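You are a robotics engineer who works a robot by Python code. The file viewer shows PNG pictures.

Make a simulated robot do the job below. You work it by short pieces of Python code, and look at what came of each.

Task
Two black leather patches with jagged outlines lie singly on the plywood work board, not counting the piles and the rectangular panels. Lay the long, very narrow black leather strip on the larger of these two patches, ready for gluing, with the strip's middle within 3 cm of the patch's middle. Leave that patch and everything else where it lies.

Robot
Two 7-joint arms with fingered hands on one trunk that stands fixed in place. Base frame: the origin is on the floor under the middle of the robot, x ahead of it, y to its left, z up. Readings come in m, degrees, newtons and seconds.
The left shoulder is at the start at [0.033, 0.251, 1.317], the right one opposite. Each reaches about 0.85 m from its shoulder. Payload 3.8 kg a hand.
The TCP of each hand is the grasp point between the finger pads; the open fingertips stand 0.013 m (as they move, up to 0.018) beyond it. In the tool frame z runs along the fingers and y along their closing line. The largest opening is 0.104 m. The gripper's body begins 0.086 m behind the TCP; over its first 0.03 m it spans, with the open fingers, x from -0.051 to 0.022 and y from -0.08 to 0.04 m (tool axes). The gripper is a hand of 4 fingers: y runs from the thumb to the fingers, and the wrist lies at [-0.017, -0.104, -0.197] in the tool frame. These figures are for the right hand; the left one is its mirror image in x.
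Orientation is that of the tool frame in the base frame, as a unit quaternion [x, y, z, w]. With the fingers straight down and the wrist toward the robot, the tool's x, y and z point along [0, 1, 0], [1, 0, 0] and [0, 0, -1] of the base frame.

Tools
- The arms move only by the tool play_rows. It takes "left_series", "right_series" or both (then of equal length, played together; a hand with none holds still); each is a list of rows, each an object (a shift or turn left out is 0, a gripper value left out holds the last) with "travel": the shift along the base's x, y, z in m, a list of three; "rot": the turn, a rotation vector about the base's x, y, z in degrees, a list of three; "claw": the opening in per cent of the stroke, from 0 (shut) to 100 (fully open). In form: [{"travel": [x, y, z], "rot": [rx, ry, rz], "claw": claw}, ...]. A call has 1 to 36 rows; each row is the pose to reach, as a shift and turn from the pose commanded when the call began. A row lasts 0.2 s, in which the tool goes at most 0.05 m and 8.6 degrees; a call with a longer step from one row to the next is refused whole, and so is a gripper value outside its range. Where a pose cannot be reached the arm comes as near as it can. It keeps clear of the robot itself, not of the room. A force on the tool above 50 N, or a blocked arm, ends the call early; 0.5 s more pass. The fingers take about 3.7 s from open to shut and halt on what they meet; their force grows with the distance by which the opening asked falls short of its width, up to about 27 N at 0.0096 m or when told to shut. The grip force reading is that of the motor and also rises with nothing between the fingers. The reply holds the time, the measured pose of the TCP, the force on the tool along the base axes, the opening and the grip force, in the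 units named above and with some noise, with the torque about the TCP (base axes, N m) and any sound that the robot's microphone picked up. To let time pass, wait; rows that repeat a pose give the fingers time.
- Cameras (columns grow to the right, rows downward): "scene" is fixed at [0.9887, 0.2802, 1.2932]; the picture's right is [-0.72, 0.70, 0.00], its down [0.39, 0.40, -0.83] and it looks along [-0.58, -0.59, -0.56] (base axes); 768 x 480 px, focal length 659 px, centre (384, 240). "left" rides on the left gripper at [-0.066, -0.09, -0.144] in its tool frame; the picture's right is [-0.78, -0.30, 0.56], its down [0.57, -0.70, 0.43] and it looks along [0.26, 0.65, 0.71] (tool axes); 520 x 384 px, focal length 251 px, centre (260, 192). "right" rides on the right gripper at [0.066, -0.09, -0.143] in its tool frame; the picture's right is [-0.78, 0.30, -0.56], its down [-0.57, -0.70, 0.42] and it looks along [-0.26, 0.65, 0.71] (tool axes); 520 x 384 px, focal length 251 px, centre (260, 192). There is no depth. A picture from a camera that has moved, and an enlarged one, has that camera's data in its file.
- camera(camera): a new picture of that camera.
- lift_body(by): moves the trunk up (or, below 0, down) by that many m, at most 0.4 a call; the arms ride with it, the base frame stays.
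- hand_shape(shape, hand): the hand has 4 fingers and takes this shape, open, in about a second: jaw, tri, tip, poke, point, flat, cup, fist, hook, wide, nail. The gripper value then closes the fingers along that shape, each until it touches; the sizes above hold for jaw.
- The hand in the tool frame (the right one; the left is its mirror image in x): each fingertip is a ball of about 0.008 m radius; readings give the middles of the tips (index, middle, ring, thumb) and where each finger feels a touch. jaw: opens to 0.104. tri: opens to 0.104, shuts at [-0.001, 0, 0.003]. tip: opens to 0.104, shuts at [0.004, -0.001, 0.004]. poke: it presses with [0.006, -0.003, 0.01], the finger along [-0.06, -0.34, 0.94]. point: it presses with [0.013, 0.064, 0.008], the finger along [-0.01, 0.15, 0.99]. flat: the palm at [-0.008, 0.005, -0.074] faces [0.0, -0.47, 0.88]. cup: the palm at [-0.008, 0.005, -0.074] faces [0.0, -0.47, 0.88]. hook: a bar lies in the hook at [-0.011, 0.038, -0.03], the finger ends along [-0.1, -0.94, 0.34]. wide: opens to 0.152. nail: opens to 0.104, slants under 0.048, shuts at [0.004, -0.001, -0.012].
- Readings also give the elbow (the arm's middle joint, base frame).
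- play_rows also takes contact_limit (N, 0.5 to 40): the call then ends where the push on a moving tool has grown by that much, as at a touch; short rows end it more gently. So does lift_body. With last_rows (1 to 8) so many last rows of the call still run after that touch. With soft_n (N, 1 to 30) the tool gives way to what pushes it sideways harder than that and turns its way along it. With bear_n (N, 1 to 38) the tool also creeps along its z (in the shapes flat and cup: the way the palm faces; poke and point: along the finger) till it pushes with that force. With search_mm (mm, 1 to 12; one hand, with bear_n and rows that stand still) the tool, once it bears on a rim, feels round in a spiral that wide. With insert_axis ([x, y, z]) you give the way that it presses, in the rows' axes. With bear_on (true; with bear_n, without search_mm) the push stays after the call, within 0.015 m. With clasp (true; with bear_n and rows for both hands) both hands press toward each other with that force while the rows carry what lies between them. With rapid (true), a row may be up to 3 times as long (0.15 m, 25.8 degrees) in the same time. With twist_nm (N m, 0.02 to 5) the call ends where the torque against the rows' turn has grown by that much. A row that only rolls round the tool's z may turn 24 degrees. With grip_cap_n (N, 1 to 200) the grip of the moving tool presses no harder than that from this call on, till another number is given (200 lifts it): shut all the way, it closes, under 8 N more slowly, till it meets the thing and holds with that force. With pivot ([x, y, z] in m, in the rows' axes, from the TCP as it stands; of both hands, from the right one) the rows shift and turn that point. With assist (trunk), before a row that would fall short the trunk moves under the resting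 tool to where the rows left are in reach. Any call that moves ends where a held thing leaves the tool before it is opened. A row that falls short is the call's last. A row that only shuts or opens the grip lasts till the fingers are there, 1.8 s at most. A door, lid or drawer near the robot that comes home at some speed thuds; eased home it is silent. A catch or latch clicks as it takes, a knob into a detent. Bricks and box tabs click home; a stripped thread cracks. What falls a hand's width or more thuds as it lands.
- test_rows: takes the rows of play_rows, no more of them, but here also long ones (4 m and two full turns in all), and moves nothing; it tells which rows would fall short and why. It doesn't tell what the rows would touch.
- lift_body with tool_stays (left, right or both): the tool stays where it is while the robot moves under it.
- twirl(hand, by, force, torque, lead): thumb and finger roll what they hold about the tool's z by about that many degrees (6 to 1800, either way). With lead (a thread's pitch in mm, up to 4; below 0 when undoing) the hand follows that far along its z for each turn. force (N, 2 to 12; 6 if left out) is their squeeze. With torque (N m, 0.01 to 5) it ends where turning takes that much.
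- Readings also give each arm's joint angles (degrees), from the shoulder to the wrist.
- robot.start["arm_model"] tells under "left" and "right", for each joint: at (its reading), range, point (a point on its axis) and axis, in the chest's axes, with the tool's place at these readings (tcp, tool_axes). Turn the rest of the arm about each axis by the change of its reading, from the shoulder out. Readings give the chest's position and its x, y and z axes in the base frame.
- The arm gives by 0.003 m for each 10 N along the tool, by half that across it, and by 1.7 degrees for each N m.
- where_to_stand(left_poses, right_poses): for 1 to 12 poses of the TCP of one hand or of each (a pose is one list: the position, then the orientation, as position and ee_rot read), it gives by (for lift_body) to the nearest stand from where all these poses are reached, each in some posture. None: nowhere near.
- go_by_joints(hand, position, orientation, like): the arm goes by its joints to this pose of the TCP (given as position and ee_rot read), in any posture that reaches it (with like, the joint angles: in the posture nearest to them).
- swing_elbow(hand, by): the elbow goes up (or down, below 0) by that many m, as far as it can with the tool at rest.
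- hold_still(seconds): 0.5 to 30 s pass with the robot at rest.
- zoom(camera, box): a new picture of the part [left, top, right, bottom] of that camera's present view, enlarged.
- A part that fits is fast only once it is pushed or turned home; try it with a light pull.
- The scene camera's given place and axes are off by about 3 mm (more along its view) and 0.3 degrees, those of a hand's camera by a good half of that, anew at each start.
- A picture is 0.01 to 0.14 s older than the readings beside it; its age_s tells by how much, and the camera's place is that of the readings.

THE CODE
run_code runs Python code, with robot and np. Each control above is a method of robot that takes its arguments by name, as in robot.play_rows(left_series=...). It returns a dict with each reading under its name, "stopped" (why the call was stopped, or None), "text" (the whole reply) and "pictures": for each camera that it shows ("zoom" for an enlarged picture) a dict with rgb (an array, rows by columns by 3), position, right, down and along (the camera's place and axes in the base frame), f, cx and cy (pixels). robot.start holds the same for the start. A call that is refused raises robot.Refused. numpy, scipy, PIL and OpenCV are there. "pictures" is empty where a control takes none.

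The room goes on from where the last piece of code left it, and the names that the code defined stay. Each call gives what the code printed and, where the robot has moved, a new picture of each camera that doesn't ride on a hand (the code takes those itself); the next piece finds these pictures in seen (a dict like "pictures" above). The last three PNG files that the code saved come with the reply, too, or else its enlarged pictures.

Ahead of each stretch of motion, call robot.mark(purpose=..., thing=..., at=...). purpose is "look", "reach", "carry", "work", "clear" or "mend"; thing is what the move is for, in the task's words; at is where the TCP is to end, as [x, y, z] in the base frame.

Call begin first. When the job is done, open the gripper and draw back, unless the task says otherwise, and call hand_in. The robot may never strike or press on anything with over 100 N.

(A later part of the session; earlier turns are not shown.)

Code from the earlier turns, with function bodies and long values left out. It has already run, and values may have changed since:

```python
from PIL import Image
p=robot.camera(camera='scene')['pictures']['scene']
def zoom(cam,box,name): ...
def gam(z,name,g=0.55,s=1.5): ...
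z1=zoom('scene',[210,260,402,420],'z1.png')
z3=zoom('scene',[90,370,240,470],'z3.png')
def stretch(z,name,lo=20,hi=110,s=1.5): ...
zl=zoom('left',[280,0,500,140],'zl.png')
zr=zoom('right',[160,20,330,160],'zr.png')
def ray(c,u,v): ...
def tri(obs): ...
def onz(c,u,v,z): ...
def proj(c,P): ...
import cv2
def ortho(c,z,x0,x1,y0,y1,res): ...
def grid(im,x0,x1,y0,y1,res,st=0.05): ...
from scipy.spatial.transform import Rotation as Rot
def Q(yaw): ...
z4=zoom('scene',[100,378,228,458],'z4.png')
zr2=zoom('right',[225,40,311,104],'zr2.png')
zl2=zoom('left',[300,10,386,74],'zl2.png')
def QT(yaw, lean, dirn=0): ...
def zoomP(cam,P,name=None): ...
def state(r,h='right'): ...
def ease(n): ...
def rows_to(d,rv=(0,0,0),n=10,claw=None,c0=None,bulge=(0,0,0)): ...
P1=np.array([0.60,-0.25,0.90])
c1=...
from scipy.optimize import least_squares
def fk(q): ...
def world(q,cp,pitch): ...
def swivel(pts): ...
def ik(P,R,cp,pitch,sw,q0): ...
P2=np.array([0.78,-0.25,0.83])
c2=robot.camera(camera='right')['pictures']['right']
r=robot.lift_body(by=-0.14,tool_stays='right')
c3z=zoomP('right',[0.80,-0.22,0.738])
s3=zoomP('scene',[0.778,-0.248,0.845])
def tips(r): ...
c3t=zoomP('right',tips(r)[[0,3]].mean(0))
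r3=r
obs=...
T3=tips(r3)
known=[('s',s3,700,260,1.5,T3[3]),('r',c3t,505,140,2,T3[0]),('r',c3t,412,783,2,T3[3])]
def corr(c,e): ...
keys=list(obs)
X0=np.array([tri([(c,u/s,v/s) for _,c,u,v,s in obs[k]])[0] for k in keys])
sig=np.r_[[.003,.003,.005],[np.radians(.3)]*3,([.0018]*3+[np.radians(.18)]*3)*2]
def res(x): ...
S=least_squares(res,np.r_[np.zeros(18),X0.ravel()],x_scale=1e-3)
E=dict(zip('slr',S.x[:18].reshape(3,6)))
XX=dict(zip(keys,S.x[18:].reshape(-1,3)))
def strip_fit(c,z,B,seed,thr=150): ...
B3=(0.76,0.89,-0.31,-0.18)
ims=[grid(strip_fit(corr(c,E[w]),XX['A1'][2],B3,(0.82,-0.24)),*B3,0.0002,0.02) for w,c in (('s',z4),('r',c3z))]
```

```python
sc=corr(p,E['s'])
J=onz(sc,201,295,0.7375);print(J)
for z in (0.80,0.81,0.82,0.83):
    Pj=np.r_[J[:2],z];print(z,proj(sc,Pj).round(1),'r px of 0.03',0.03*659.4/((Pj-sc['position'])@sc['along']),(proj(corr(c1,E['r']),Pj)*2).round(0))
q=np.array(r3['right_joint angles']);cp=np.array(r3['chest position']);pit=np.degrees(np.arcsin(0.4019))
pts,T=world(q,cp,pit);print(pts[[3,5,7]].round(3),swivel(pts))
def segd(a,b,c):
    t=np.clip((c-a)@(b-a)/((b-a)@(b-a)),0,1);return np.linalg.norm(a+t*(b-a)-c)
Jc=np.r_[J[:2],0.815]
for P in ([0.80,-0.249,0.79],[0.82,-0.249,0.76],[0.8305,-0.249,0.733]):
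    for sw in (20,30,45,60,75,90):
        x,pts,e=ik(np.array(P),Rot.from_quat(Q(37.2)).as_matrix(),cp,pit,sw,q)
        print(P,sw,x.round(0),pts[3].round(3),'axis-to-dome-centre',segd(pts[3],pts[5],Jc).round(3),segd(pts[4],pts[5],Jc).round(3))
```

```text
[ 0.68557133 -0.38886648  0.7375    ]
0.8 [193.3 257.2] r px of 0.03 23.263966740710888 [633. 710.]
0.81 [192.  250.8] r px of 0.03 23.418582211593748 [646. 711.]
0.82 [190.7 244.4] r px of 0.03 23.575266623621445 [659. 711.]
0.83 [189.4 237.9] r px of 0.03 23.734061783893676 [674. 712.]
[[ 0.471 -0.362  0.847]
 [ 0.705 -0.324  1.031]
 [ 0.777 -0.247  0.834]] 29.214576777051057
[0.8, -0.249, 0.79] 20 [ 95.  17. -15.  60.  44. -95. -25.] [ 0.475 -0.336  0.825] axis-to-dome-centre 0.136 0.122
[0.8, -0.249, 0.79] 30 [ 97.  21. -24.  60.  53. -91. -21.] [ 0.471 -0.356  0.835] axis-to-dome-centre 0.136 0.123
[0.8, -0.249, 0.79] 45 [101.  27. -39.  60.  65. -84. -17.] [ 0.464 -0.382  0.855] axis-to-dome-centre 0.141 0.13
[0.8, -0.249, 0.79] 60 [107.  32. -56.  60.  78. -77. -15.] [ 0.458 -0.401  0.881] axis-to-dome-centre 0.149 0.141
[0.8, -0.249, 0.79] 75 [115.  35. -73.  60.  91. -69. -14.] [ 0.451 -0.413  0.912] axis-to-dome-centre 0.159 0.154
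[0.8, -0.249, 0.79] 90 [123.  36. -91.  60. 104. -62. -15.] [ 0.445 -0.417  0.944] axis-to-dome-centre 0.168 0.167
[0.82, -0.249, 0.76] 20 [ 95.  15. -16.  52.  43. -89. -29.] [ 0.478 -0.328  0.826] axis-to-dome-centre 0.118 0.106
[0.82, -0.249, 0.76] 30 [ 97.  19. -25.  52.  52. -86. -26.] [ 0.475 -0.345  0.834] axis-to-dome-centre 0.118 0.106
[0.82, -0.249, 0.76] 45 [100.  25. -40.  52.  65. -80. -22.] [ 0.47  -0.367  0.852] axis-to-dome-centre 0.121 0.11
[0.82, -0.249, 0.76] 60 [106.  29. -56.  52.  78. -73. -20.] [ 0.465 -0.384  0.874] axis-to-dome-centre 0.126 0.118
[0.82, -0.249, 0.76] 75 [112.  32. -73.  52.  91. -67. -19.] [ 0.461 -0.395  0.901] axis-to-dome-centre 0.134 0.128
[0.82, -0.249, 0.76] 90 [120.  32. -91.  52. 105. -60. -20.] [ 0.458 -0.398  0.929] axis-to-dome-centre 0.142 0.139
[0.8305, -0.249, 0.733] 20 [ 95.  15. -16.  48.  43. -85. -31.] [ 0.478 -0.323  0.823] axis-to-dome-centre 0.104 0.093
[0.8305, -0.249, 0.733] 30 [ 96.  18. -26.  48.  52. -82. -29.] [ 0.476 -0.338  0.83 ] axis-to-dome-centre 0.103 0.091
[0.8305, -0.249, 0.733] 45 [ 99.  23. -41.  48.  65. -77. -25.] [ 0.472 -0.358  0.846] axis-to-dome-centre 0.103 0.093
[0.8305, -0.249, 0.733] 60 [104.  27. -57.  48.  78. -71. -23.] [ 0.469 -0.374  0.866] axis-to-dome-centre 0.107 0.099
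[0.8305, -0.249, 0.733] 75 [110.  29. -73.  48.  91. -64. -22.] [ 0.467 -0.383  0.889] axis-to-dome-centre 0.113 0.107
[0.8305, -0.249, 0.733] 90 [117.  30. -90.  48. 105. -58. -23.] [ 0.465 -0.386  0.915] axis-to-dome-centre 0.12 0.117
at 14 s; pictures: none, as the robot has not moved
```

```python
SM=np.array([0.8262,-0.2461]);ZB=0.7375
Rg=Rot.from_quat(Q(37.6))
mid=np.array([0.0047,-0.0014,0])
G=np.r_[SM-Rg.apply(mid)[:2],0.746];print(G)
robot.mark(purpose='reach',thing='long, very narrow black leather strip',at=[G[0],G[1],0.734])
r=robot.swing_elbow(hand='right',by=0.11);state(r)
Pc=np.array(r['right_position'])
d=G-Pc
rows=rows_to(d,n=8,bulge=(0.008,0,0.008))
t=robot.test_rows(right_series=rows)['text'];print(t)
if t.startswith('every row') and r['right_elbow'][2]>0.9:
    r=robot.play_rows(right_series=rows);state(r)
    print(tips(r).round(4),tips(r)[[0,3]].mean(0))
    c4=robot.camera(camera='right')['pictures']['right'];gam(c4,'r.png',0.9,2)
    c4z=zoomP('right',np.r_[SM,0.745]);gam(c4z,'a.png',0.8,2)
    s4=zoomP('scene',np.r_[SM,0.75]);gam(s4,'b.png',0.8,1.5)
```

```text
[ 0.83017687 -0.24896958  0.746     ]
t 16.4 stop None
  position [0.7771, -0.2474, 0.8313]
  ee_rot [0.44, 0.898, -0.001, 0.0]
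  force [0.0, -0.5, 0.2]
  torque [0.01, 0.01, -0.04]
  width 0.0246
  grip_force 0.0
  shape nail
  fingertips [[0.0093, 0.0184, -0.0123], [-0.0111, -0.0042, -0.0458], [-0.0304, -0.0069, -0.0545], [0.0012, -0.0217, -0.0132]]
  joint angles [126.0, 38.9, -87.3, 65.2, 101.5, -67.3, -11.3]
  elbow [0.4279, -0.4271, 0.962]
  chest [0.1536, -0.001, 0.9055] [0.9161, 0.0003, -0.401] [-0.057, 0.699] left [0.3591, -0.0014, 0.4944] [-0.2, 0.1, 1.0]
every row is in reach
right fingertips at the last pose, as now bent (base frame): [[0.84, -0.232, 0.758], [0.834, -0.262, 0.792], [0.844, -0.279, 0.8], [0.813, -0.263, 0.759]]
t 18.2 stop None
  position [0.8317, -0.2504, 0.7472]
  ee_rot [0.439, 0.899, 0.0, -0.001]
  force [0.1, -0.5, 1.0]
  torque [-0.02, 0.0, 0.0]
  width 0.0246
  grip_force 0.1
  shape nail
  fingertips [[0.0093, 0.0184, -0.0123], [-0.0111, -0.0042, -0.0458], [-0.0304, -0.0069, -0.0545], [0.0012, -0.0217, -0.0132]]
  joint angles [116.1, 29.5, -84.5, 46.2, 101.1, -62.1, -23.9]
  elbow [0.4633, -0.3862, 0.9168]
  chest [0.1539, -0.001, 0.9054] [0.9159, 0.0004, -0.4013] [-0.057, 0.699] left [0.3591, -0.0013, 0.4943] [-0.1, 0.4, 0.3]
[[ 0.8405 -0.2318  0.7595]
 [ 0.8353 -0.2618  0.793 ]
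 [ 0.845  -0.2787  0.8017]
 [ 0.8139 -0.2628  0.7604]] [ 0.82719344 -0.24728567  0.75996085]
at 18 s; pictures: scene, r.png, a.png, b.png
```

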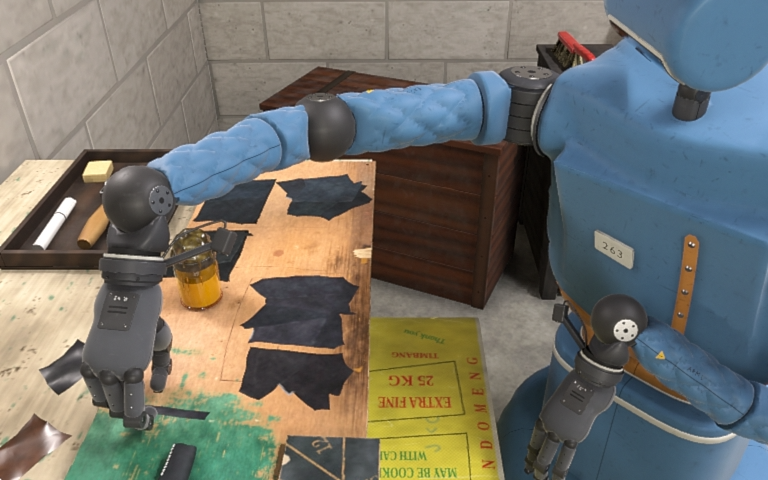

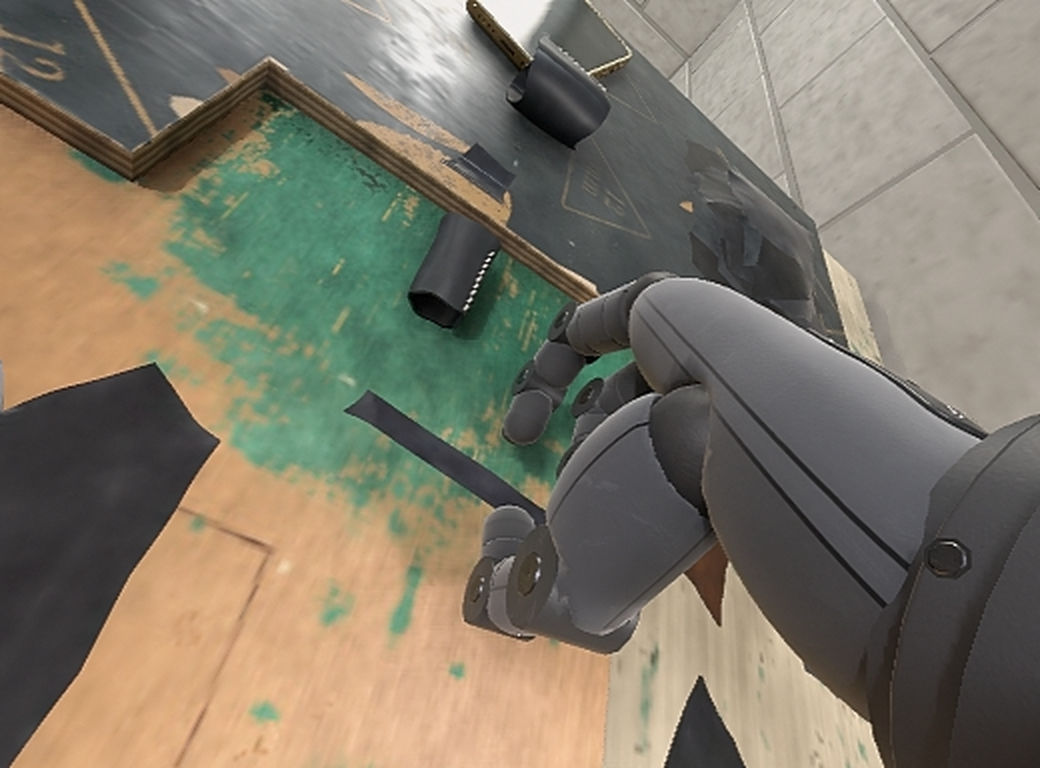

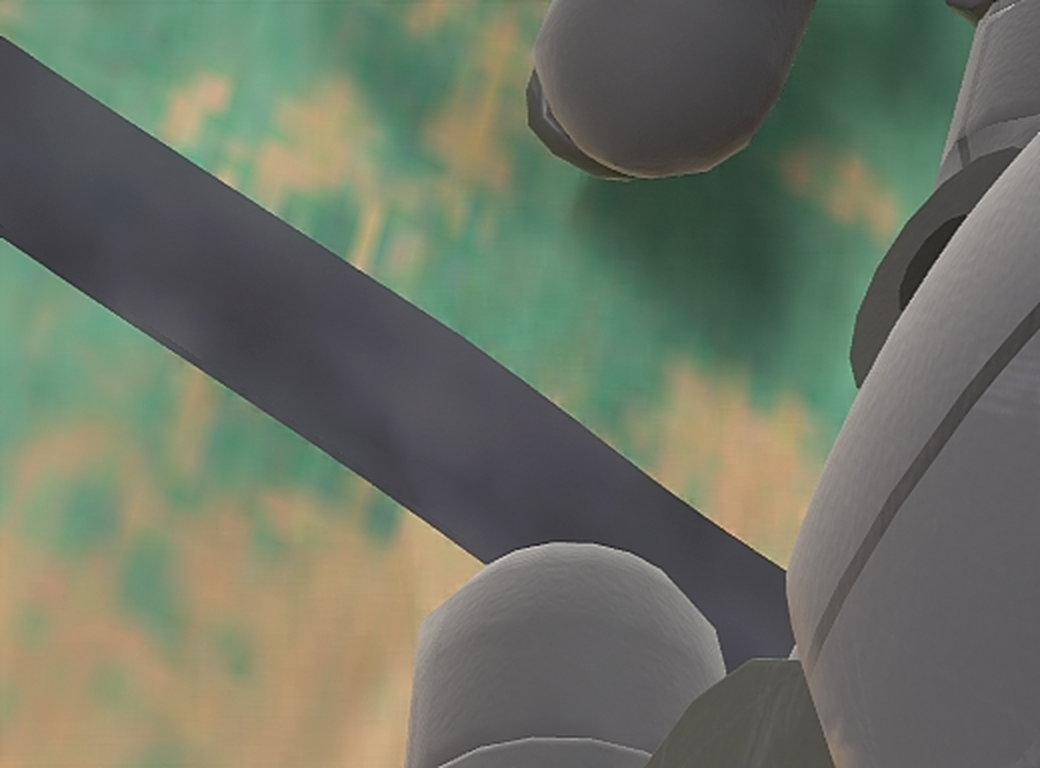

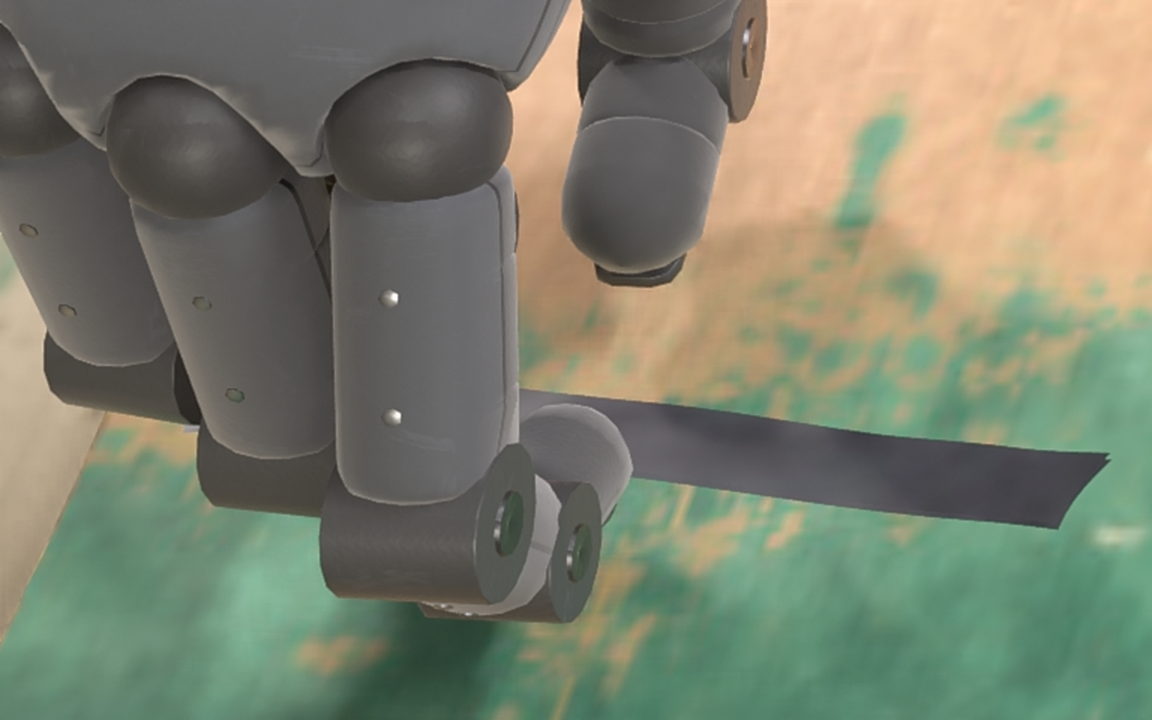

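```python
cr=corr(c4z,E['r']);cs=corr(s4,E['s'])
ti=tri([(cr,660/2,53/2),(cs,568/1.5,470/1.5)]);tt=tri([(cr,567/2,695/2),(cs,635/1.5,200/1.5)]);print(ti,tt)
e1=onz(cr,480/2,347/2,0.7385);e2=onz(cr,400/2,503/2,0.7385)
ny=Rg.apply([0,1,0]);off=((e1+e2)/2-(ti[0]+tt[0])/2)@ny;print('across offset',off,(e1-e2)@ny)
if abs(off)<0.003:
    d=ny*off*0.7+np.array([-0.001,0.0012,-0.009])
    r=robot.play_rows(right_series=rows_to(d,n=3),contact_limit=3);state(r)
    r=robot.play_rows(right_series=[{'travel':[0,0,0]}]*5,bear_n=3);state(r);print(r['text'])
    c5z=zoomP('right',np.r_[SM,0.742]);gam(c5z,'a.png',0.8,2)
    s5=zoomP('scene',np.r_[SM,0.75]);gam(s5,'b.png',0.8,1.5)
```

```text
(array([ 0.83991479, -0.23023924,  0.75728458]), [0.8, 0.8]) (array([ 0.81357384, -0.26154787,  0.75872709]), [0.2, 0.2])
across offset 0.0012428402912293684 0.012272664537478915
t 19.1 stop None
  position [0.8308, -0.2479, 0.7382]
  ee_rot [0.439, 0.898, 0.0, -0.002]
  force [0.4, -0.8, 1.0]
  torque [0.02, 0.01, 0.01]
  width 0.0246
  grip_force 0.1
  shape nail
  fingertips [[0.0093, 0.0184, -0.0123], [-0.0111, -0.0042, -0.0458], [-0.0304, -0.0069, -0.0545], [0.0012, -0.0217, -0.0132]]
  joint angles [116.0, 29.5, -87.1, 46.7, 102.9, -60.2, -23.9]
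  elbow [0.4633, -0.3862, 0.9168]
  chest [0.1537, -0.0009, 0.906] [0.9163, 0.0003, -0.4005] [-0.057, 0.699] left [0.3591, -0.0013, 0.4941] [0.4, -0.8, -0.7]
t 20.6 stop None
  position [0.8315, -0.2487, 0.7351]
  ee_rot [0.439, 0.898, 0.0, -0.002]
  force [-1.2, -0.6, 2.2]
  torque [-0.01, 0.04, 0.01]
  width 0.0254
  grip_force 0.1
  shape nail
  fingertips [[0.0093, 0.0184, -0.0123], [-0.0111, -0.0042, -0.0458], [-0.0304, -0.0069, -0.0545], [0.0004, -0.0216, -0.0126]]
  joint angles [115.7, 29.7, -86.9, 47.0, 102.7, -60.0, -23.9]
  elbow [0.4591, -0.3842, 0.9145]
  chest [0.1537, -0.0024, 0.9061] [0.9165, 0.0003, -0.4001] [-0.057, 0.699] left [0.359, -0.0012, 0.4941] [-0.4, 0.9, 0.3]
clock: 20.6
left_position: [0.359, -0.0012, 0.4941]
left_ee_rot: [0.702, 0.704, -0.077, -0.078]
left_force: [-0.4, 0.9, 0.3]
left_mean force: [-0.15, -0.13, 0.02]
left_torque: [-0.03, 0.01, 0.0]
left_width: 0.104
left_grip_force: 0.1
left_shape: jaw
left_fingertips: [[-0.0119, 0.0595, 0.0028], [0.0113, 0.0594, 0.0043], [0.0346, 0.0602, 0.0001], [0.0003, -0.0601, 0.0012]]
left_joint angles: [20.5, 4.4, -60.9, 127.3, -23.1, -108.2, 51.1]
left_elbow: [0.1663, 0.2478, 0.5761]
right_position: [0.8315, -0.2487, 0.7351]
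right_ee_rot: [0.439, 0.898, 0.0, -0.002]
right_force: [-1.2, -0.6, 2.2]
right_mean force: [-0.14, -0.29, 1.93]
right_torque: [-0.01, 0.04, 0.01]
right_width: 0.0254
right_grip_force: 0.1
right_shape: nail
right_fingertips: [[0.0093, 0.0184, -0.0123], [-0.0111, -0.0042, -0.0458], [-0.0304, -0.0069, -0.0545], [0.0004, -0.0216, -0.0126]]
right_touch: [[0.0101, 0.0182, -0.0042], -, -, [0.0057, -0.0163, -0.0043]]
right_joint angles: [115.7, 29.7, -86.9, 47.0, 102.7, -60.0, -23.9]
right_elbow: [0.4591, -0.3842, 0.9145]
right joints allow a turn about the tool's z of: [110.0, -10.0]
trunk travel left (down, up): [-0.057, 0.699]
chest position: [0.1537, -0.0024, 0.9061]
chest axes: [[0.9165, 0.0003, -0.4001], [0.0, 1.0, 0.0008], [0.4001, -0.0007, 0.9165]]
at 21 s; pictures: scene, a.png, b.png
```

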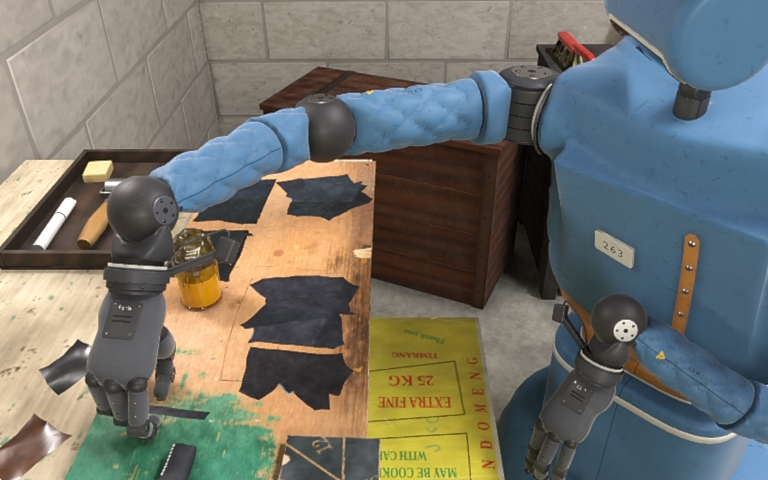

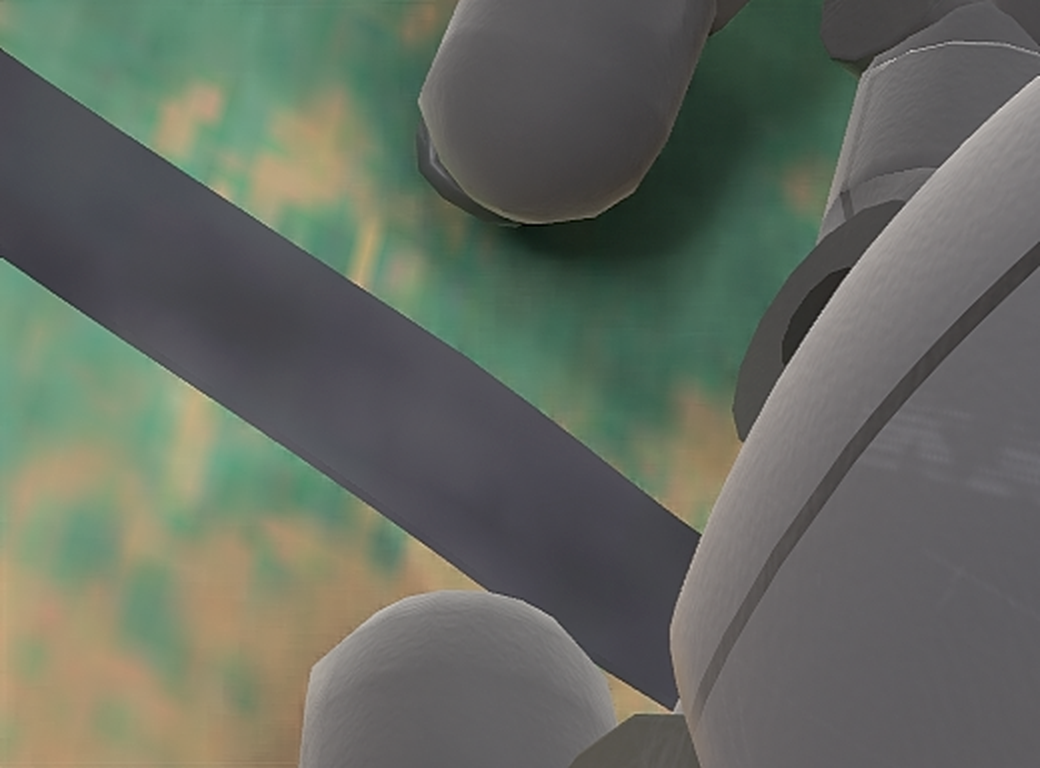

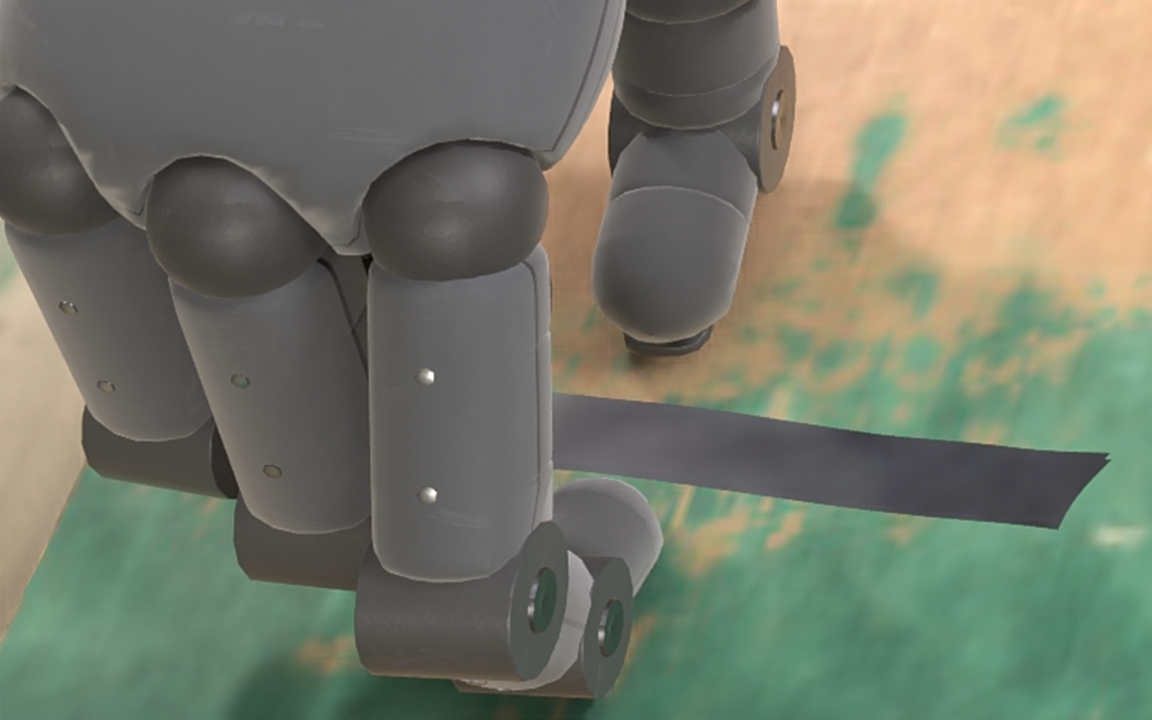

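```python
r=robot.play_rows(right_series=[{'claw':0}]*3,bear_n=3,grip_cap_n=5);state(r);print(r.get('right_touch'),r.get('right_mean force'))
c6z=zoomP('right',np.r_[SM,0.742]);gam(c6z,'a.png',0.8,2)
s6=zoomP('scene',np.r_[SM,0.75]);gam(s6,'b.png',0.8,1.5)
```

```text
t 23.3 stop None
  position [0.8317, -0.2489, 0.7354]
  ee_rot [0.439, 0.898, 0.0, -0.002]
  force [0.0, -0.1, 1.9]
  torque [-0.02, 0.04, 0.01]
  width 0.0
  grip_force 5.4
  shape nail
  fingertips [[0.0067, 0.0028, -0.0124], [-0.0119, -0.0035, -0.0552], [-0.0299, -0.0057, -0.061], [-0.0004, -0.0097, -0.0137]]
  joint angles [115.7, 29.7, -86.9, 46.9, 102.7, -60.1, -23.8]
  elbow [0.4599, -0.3867, 0.913]
  chest [0.1539, -0.0024, 0.9061] [0.9164, 0.0003, -0.4003] [-0.057, 0.699] left [0.3591, -0.0013, 0.4943] [-0.1, -0.4, 0.2]
[[0.007, 0.0025, -0.0044], None, None, [0.0055, -0.0052, -0.0042]] [0.26, 0.24, 2.38]
at 23 s; pictures: scene, a.png, b.png
```

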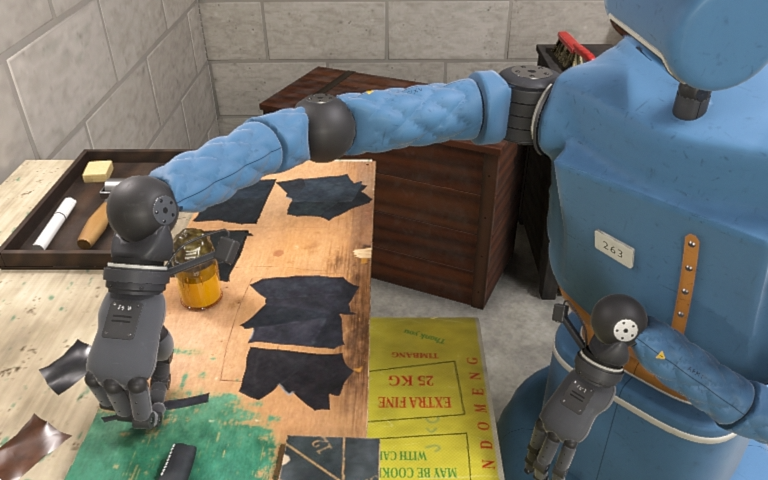

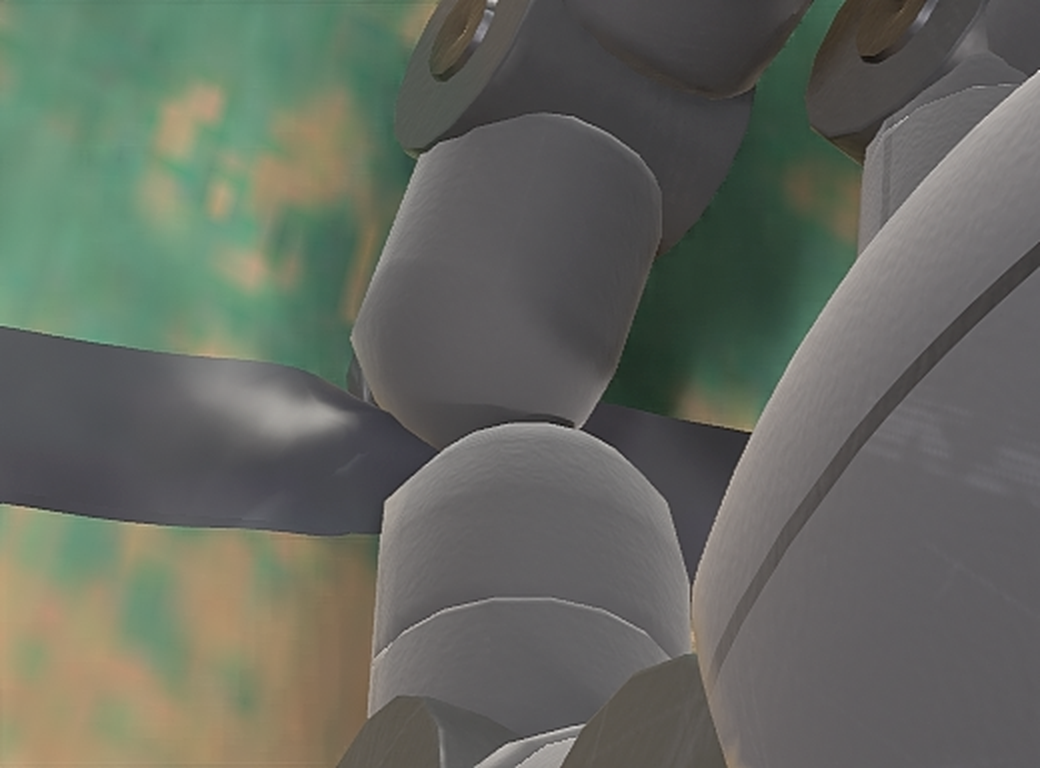

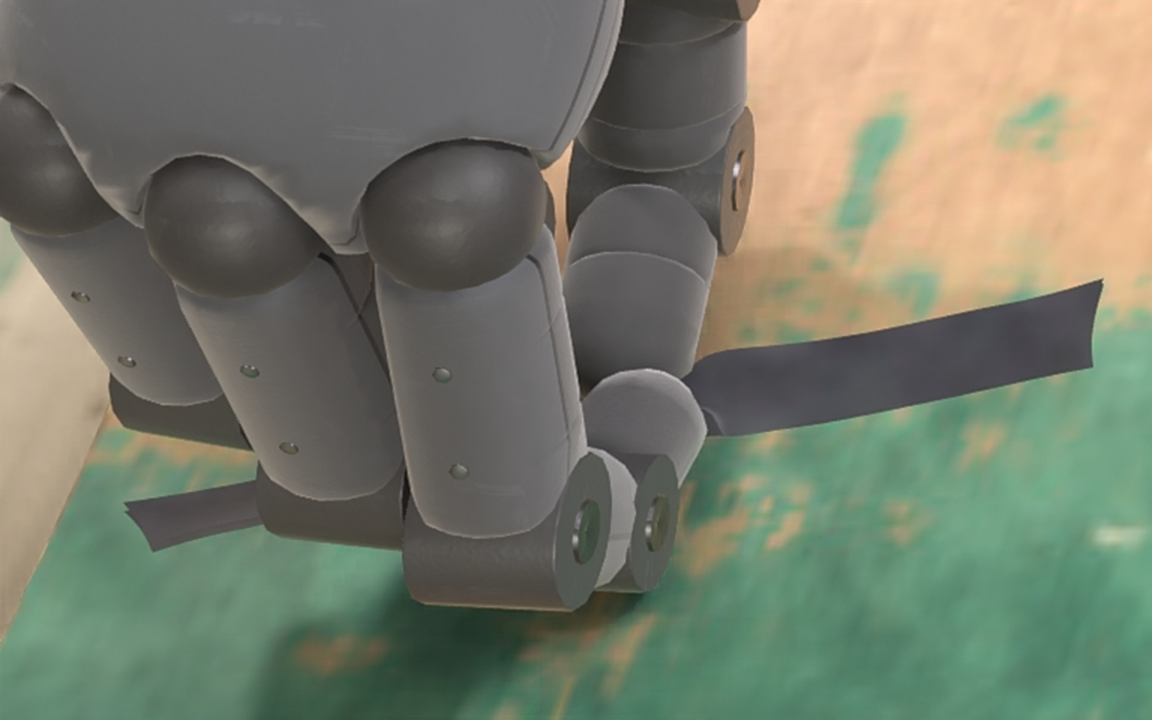

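```python
robot.mark(purpose='carry',thing='long, very narrow black leather strip',at=[0.608,-0.272,0.742])
r=robot.play_rows(right_series=[{'travel':[0,0,0.008*i]} for i in range(1,8)]);state(r);print(r.get('right_touch'))
r7=r;Tm=tips(r)[[0,3]].mean(0)
c7=robot.camera(camera='right')['pictures']['right'];gam(c7,'r.png',0.9,2)
c7z=zoomP('right',Tm);gam(c7z,'a.png',0.8,2)
s7=zoomP('scene',Tm-[0,0,0.01]);gam(s7,'b.png',0.8,1.5)
```

```text
t 25.2 stop None
  position [0.8319, -0.2485, 0.7923]
  ee_rot [0.439, 0.898, 0.0, -0.002]
  force [-0.6, 0.1, -0.5]
  torque [0.0, 0.02, 0.0]
  width 0.0
  grip_force 5.1
  shape nail
  fingertips [[0.0067, 0.0028, -0.0124], [-0.0111, -0.0019, -0.0558], [-0.0306, -0.0047, -0.0626], [-0.0004, -0.0097, -0.0137]]
  joint angles [120.4, 27.5, -84.6, 42.9, 102.4, -66.2, -24.1]
  elbow [0.4648, -0.3757, 0.939]
  chest [0.1539, -0.0025, 0.906] [0.9164, 0.0003, -0.4004] [-0.057, 0.699] left [0.359, -0.0013, 0.4942] [-0.4, 0.4, -0.3]
None
at 25 s; pictures: scene, r.png, a.png, b.png
```

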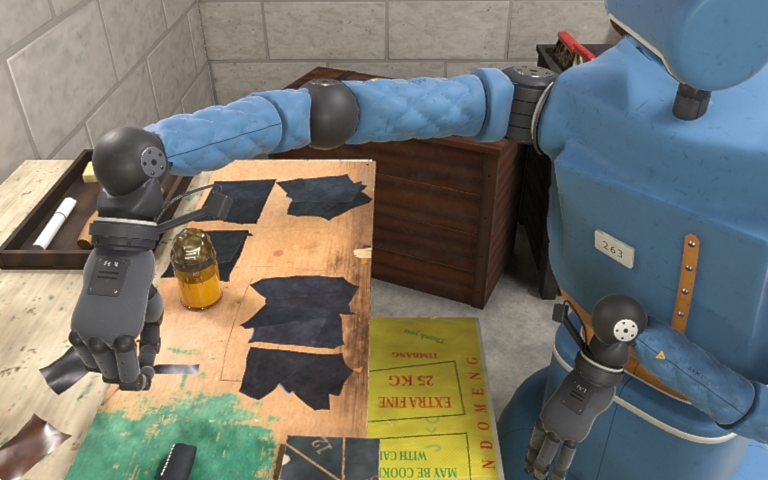

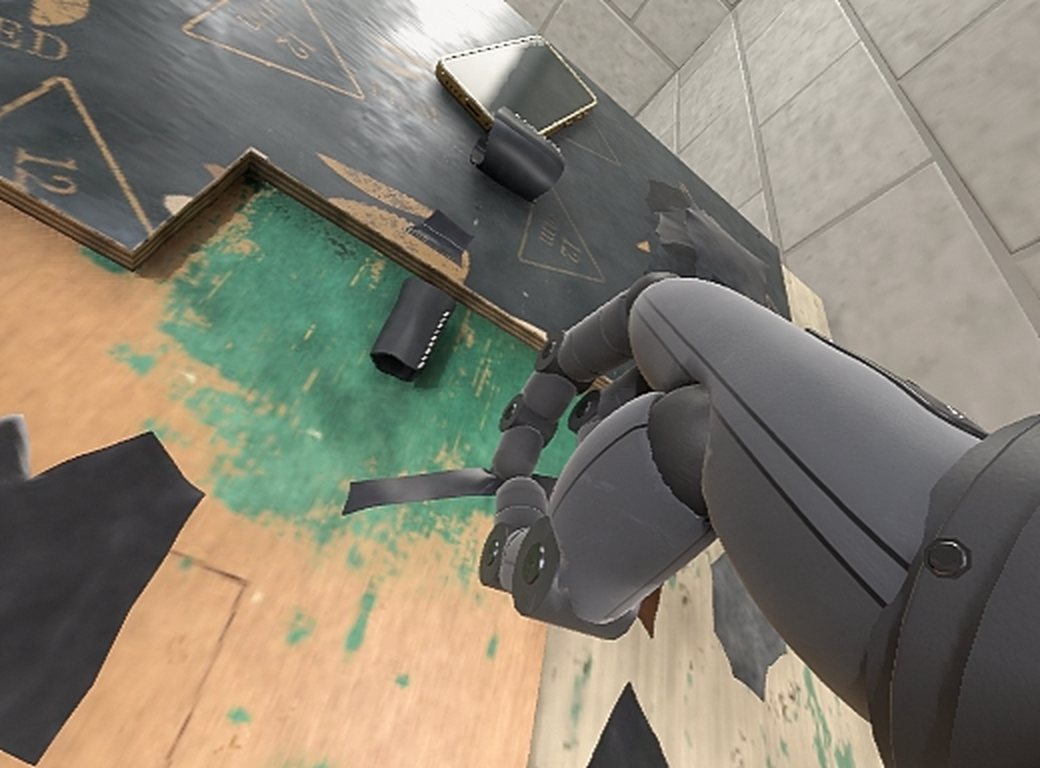

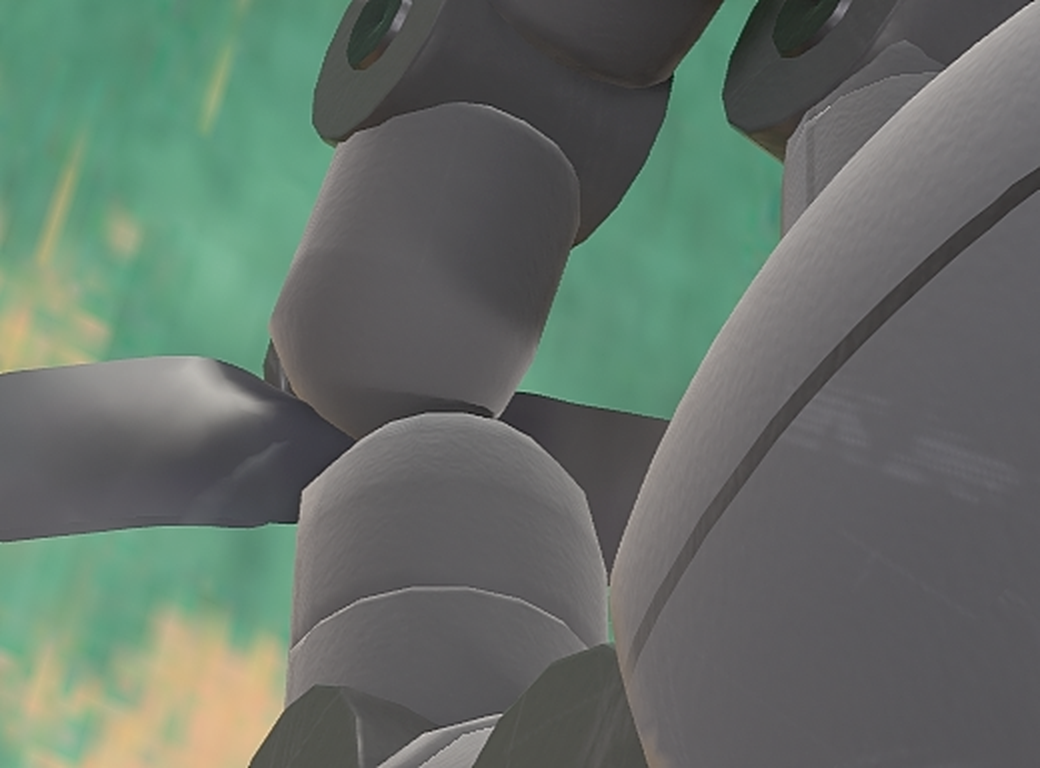

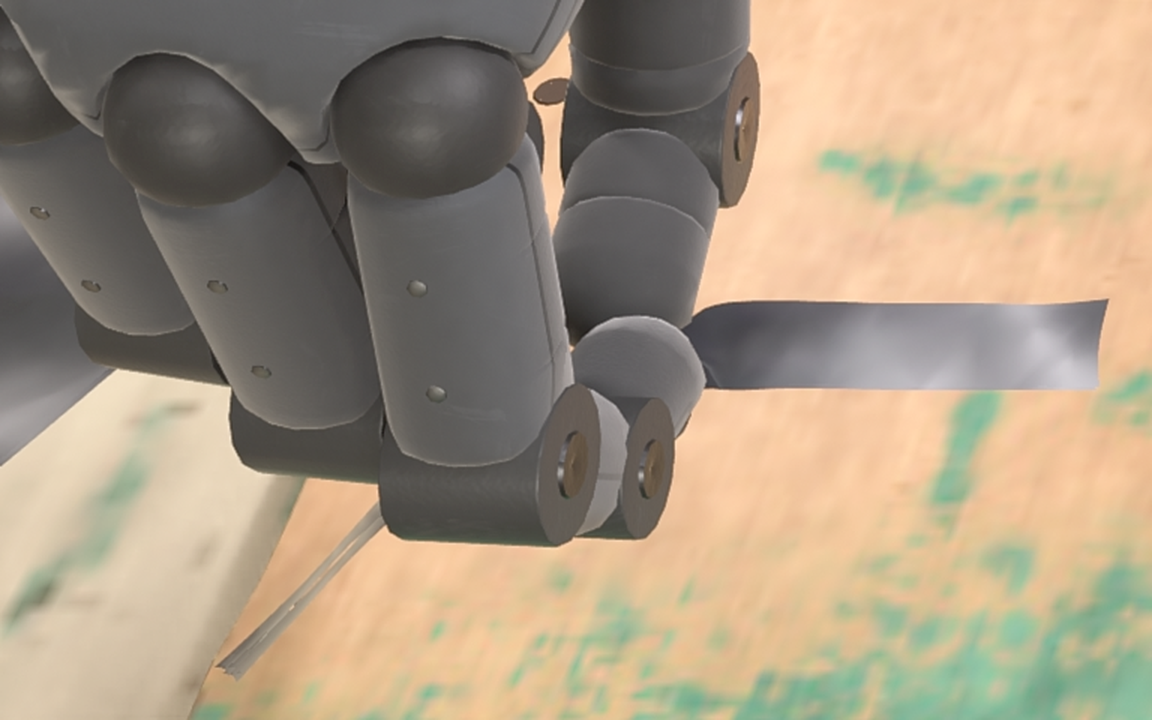

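```python
cs=corr(s7,E['s']);cr=corr(c7,E['r'])
n1=tri([(cs,1108/1.5,299/1.5),(cr,342/2,515/2)]);n2=tri([(cs,1098/1.5,387/1.5),(cr,350/2,482/2)]);print(n1,n2)
pin=Tm-[0,0,0.007];print('pin',pin)
ne=(n1[0]+n2[0])/2;print('near',ne-pin,np.linalg.norm(ne-pin))
for z in (0.755,0.76,0.765,0.77,0.775,0.78):
    f=onz(cs,228/1.5,670/1.5,z);print(z,(f-pin).round(4),np.linalg.norm(f-pin).round(4))
cs6=corr(s6,E['s']);a=onz(cs6,1097/1.5,322/1.5,0.7395);b=onz(cs6,140/1.5,527/1.5,0.7395);print('flat ends',a,b,(a+b)/2,np.degrees(np.arctan2(*(b-a)[1::-1])))
B2=(0.5,0.72,-0.39,-0.15);res_=0.0005
im,X,Y=ortho(corr(z1,E['s']),0.7415,*B2,res_);g=im.astype(int)
m=((g.max(-1)<125)&(g[...,0]-g[...,2]<12)&(g.max(-1)>5)).astype(np.uint8)
n,lab=cv2.connectedComponents(m);K=lab==lab[int((B2[1]-0.61)/res_),int((B2[3]+0.27)/res_)]
PM=np.array([X[K].mean(),Y[K].mean()]);print('patch middle',PM)
DT=cv2.distanceTransform(K.astype(np.uint8),cv2.DIST_L2,5)*res_
for ang in range(-90,90,10):
    u=np.array([np.cos(np.radians(ang)),np.sin(np.radians(ang))])
    print(ang,[round(float(min(DT[int((B2[1]-P[0])/res_),int((B2[3]-P[1])/res_)] for P in [PM+u*s*sg for s in np.linspace(0,0.057,12)])),3) for sg in (1,-1)])
Image.fromarray(grid(im,*B2,res_)).resize((960,880)).save('o.png')
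```

```text
(array([ 0.77434434, -0.23357672,  0.78102642]), [0.6, 0.6]) (array([ 0.78168901, -0.22432966,  0.7781071 ]), [0.4, 0.4])
pin [ 0.82728964 -0.24815624  0.79836728]
near [-0.04927296  0.01920304 -0.01880052] 0.05612523188422328
0.755 [ 0.0429 -0.0302 -0.0434] 0.0681
0.76 [ 0.0441 -0.025  -0.0384] 0.0636
0.765 [ 0.0452 -0.0199 -0.0334] 0.0596
0.77 [ 0.0463 -0.0147 -0.0284] 0.0562
0.775 [ 0.0474 -0.0095 -0.0234] 0.0537
0.78 [ 0.0485 -0.0044 -0.0184] 0.0521
flat ends [ 0.77636029 -0.22207563  0.7395    ] [ 0.87526535 -0.27393563  0.7395    ] [ 0.82581282 -0.24800563  0.7395    ] -27.66987439735905
patch middle [ 0.60790951 -0.26808691]
-90 [0.022, 0.014]
-80 [0.012, 0.007]
-70 [0.003, 0.001]
-60 [0.0, 0.0]
-50 [0.0, 0.005]
-40 [0.0, 0.004]
-30 [0.004, 0.006]
-20 [0.012, 0.012]
-10 [0.011, 0.019]
0 [0.016, 0.023]
10 [0.018, 0.019]
20 [0.015, 0.015]
30 [0.013, 0.014]
40 [0.011, 0.012]
50 [0.012, 0.012]
60 [0.016, 0.013]
70 [0.021, 0.014]
80 [0.022, 0.019]
at 25 s; pictures: o.png
```

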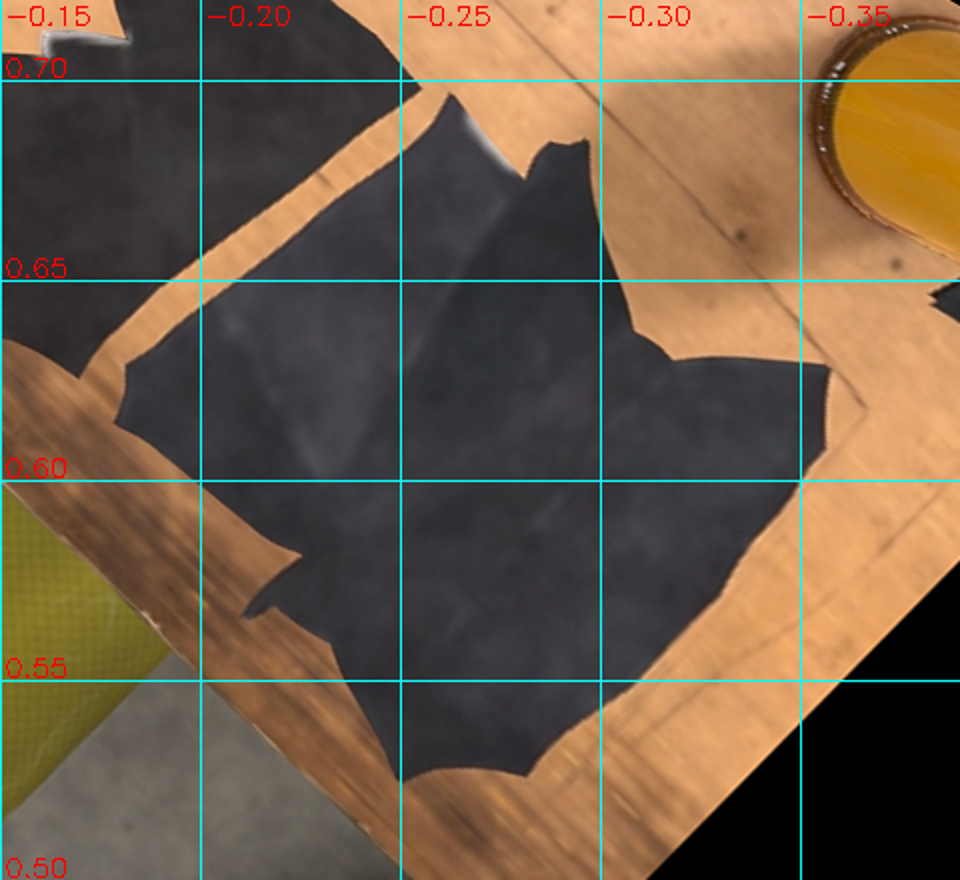

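```python
robot.mark(purpose='carry',thing='long, very narrow black leather strip',at=[0.613,-0.267,0.740])
Pc=np.array(r7['right_position']);H=np.array([0.621,-0.268,0.777])
n=18
rows=rows_to(H-Pc,(0,0,20),n,bulge=(0,0.02,0.022))
for rw,s in zip(rows,ease(n)): rw['rot']=[0,0,20*s**2]
t=robot.test_rows(right_series=rows+[{'travel':(np.array([0.613,-0.267,0.737])-Pc).tolist(),'rot':[0,0,20]}])['text'];print(t)
if t.startswith('every row'):
    r=robot.play_rows(right_series=rows);state(r)
    r8=r;Tm=tips(r)[[0,3]].mean(0)
    c8=robot.camera(camera='right')['pictures']['right'];gam(c8,'r.png',0.7,2)
    s8=zoomP('scene',Tm-[0,0,0.025]);gam(s8,'b.png',0.6,1.5)
```

```text
every row is in reach
right fingertips at the last pose, as now bent (base frame): [[0.607, -0.261, 0.747], [0.62, -0.274, 0.791], [0.634, -0.287, 0.798], [0.606, -0.275, 0.748]]
t 29.6 stop None
  position [0.6198, -0.2668, 0.7762]
  ee_rot [0.279, 0.96, 0.002, -0.002]
  force [-0.2, -0.7, -0.1]
  torque [0.01, -0.04, 0.07]
  width 0.0
  grip_force 5.1
  shape nail
  fingertips [[0.0067, 0.0028, -0.0124], [-0.0111, -0.0019, -0.0558], [-0.0306, -0.0047, -0.0626], [-0.0004, -0.0097, -0.0137]]
  joint angles [118.7, 64.7, -83.4, 104.1, 106.8, -65.1, -19.3]
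  elbow [0.3295, -0.5295, 0.9189]
  chest [0.1536, -0.0028, 0.9058] [0.9164, 0.0005, -0.4003] [-0.057, 0.699] left [0.359, -0.0013, 0.4942] [-0.2, -0.3, -0.6]
at 30 s; pictures: scene, r.png, b.png
```

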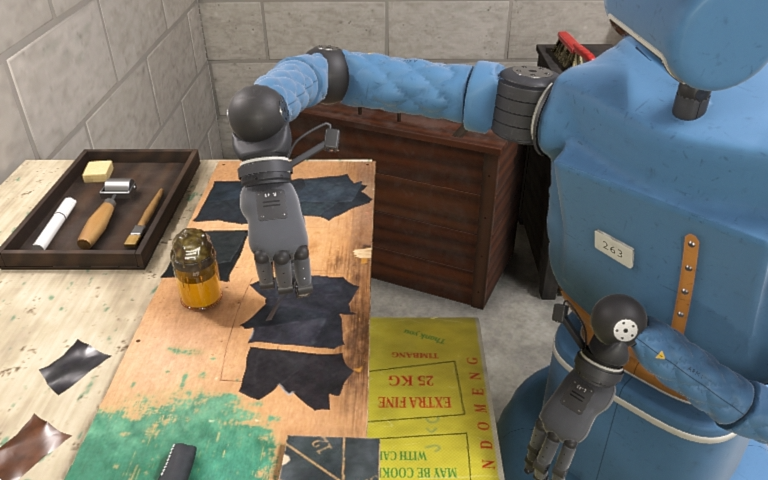

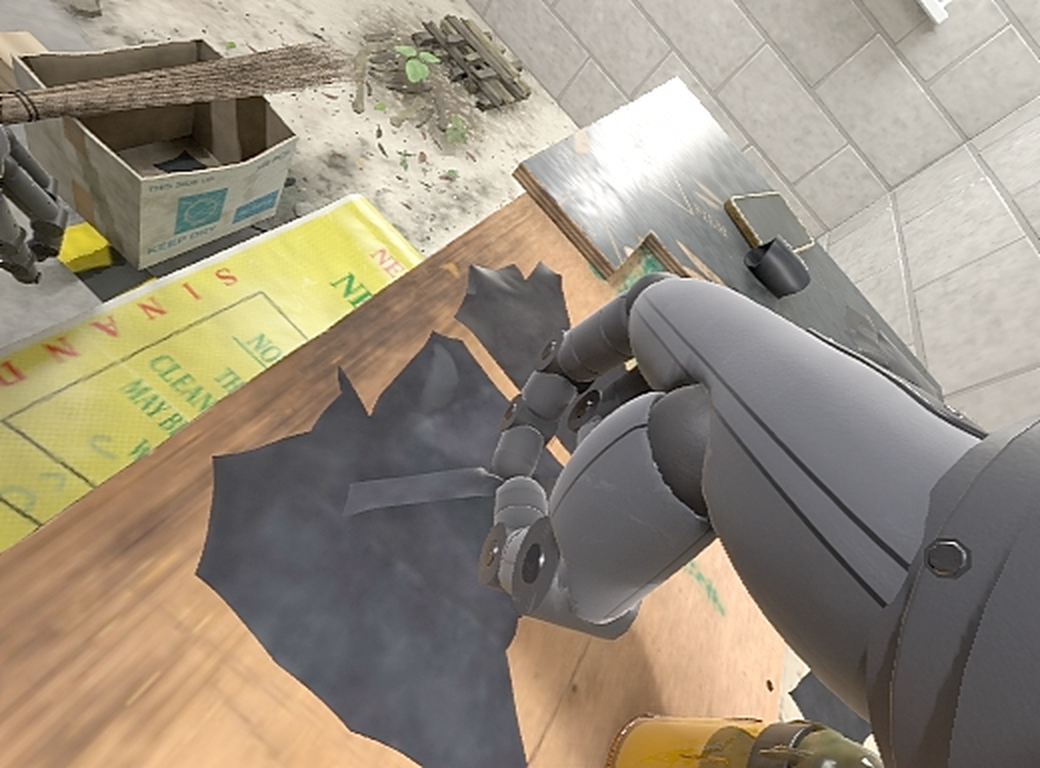

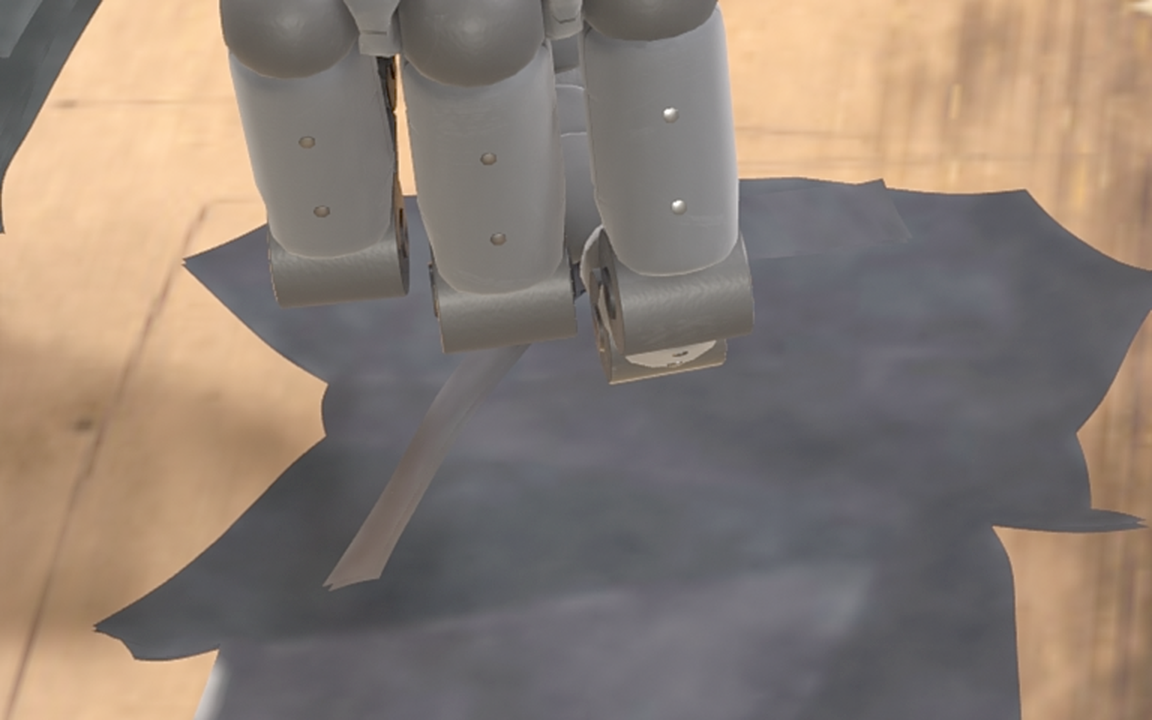

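```python
dz=[-0.005,-0.010,-0.014,-0.018,-0.022,-0.026,-0.030,-0.033,-0.035]
dx=[0,-0.0005,-0.0025,-0.0045,-0.006,-0.0065,-0.0065,-0.0065,-0.0065]
r=robot.play_rows(right_series=[{'travel':[a,0,b]} for a,b in zip(dx,dz)],contact_limit=2);state(r);print(r.get('right_touch'))
r9=r;Tm=tips(r)[[0,3]].mean(0)
c9=robot.camera(camera='right')['pictures']['right'];gam(c9,'r.png',0.7,2)
c9z=zoomP('right',Tm-[0.01,0,0.005]);stretch(c9z,'a.png',20,150,2)
s9=zoomP('scene',np.r_[PM,0.745]);stretch(s9,'b.png',20,130,1.5)
```

```text
t 31.7 stop None
  position [0.6142, -0.268, 0.7386]
  ee_rot [0.279, 0.96, 0.001, -0.002]
  force [0.0, 0.9, 0.4]
  torque [0.02, 0.0, -0.02]
  width 0.0
  grip_force 5.0
  shape nail
  fingertips [[0.0067, 0.0028, -0.0124], [-0.0111, -0.0019, -0.0558], [-0.0306, -0.0047, -0.0626], [-0.0004, -0.0097, -0.0137]]
  joint angles [117.0, 66.4, -87.3, 106.6, 105.1, -60.0, -20.1]
  elbow [0.3248, -0.5328, 0.9127]
  chest [0.1532, -0.0018, 0.9069] [0.9161, 0.0005, -0.4009] [-0.057, 0.699] left [0.3591, -0.0013, 0.4942] [0.0, 0.2, 0.4]
None
at 32 s; pictures: scene, r.png, a.png, b.png
```

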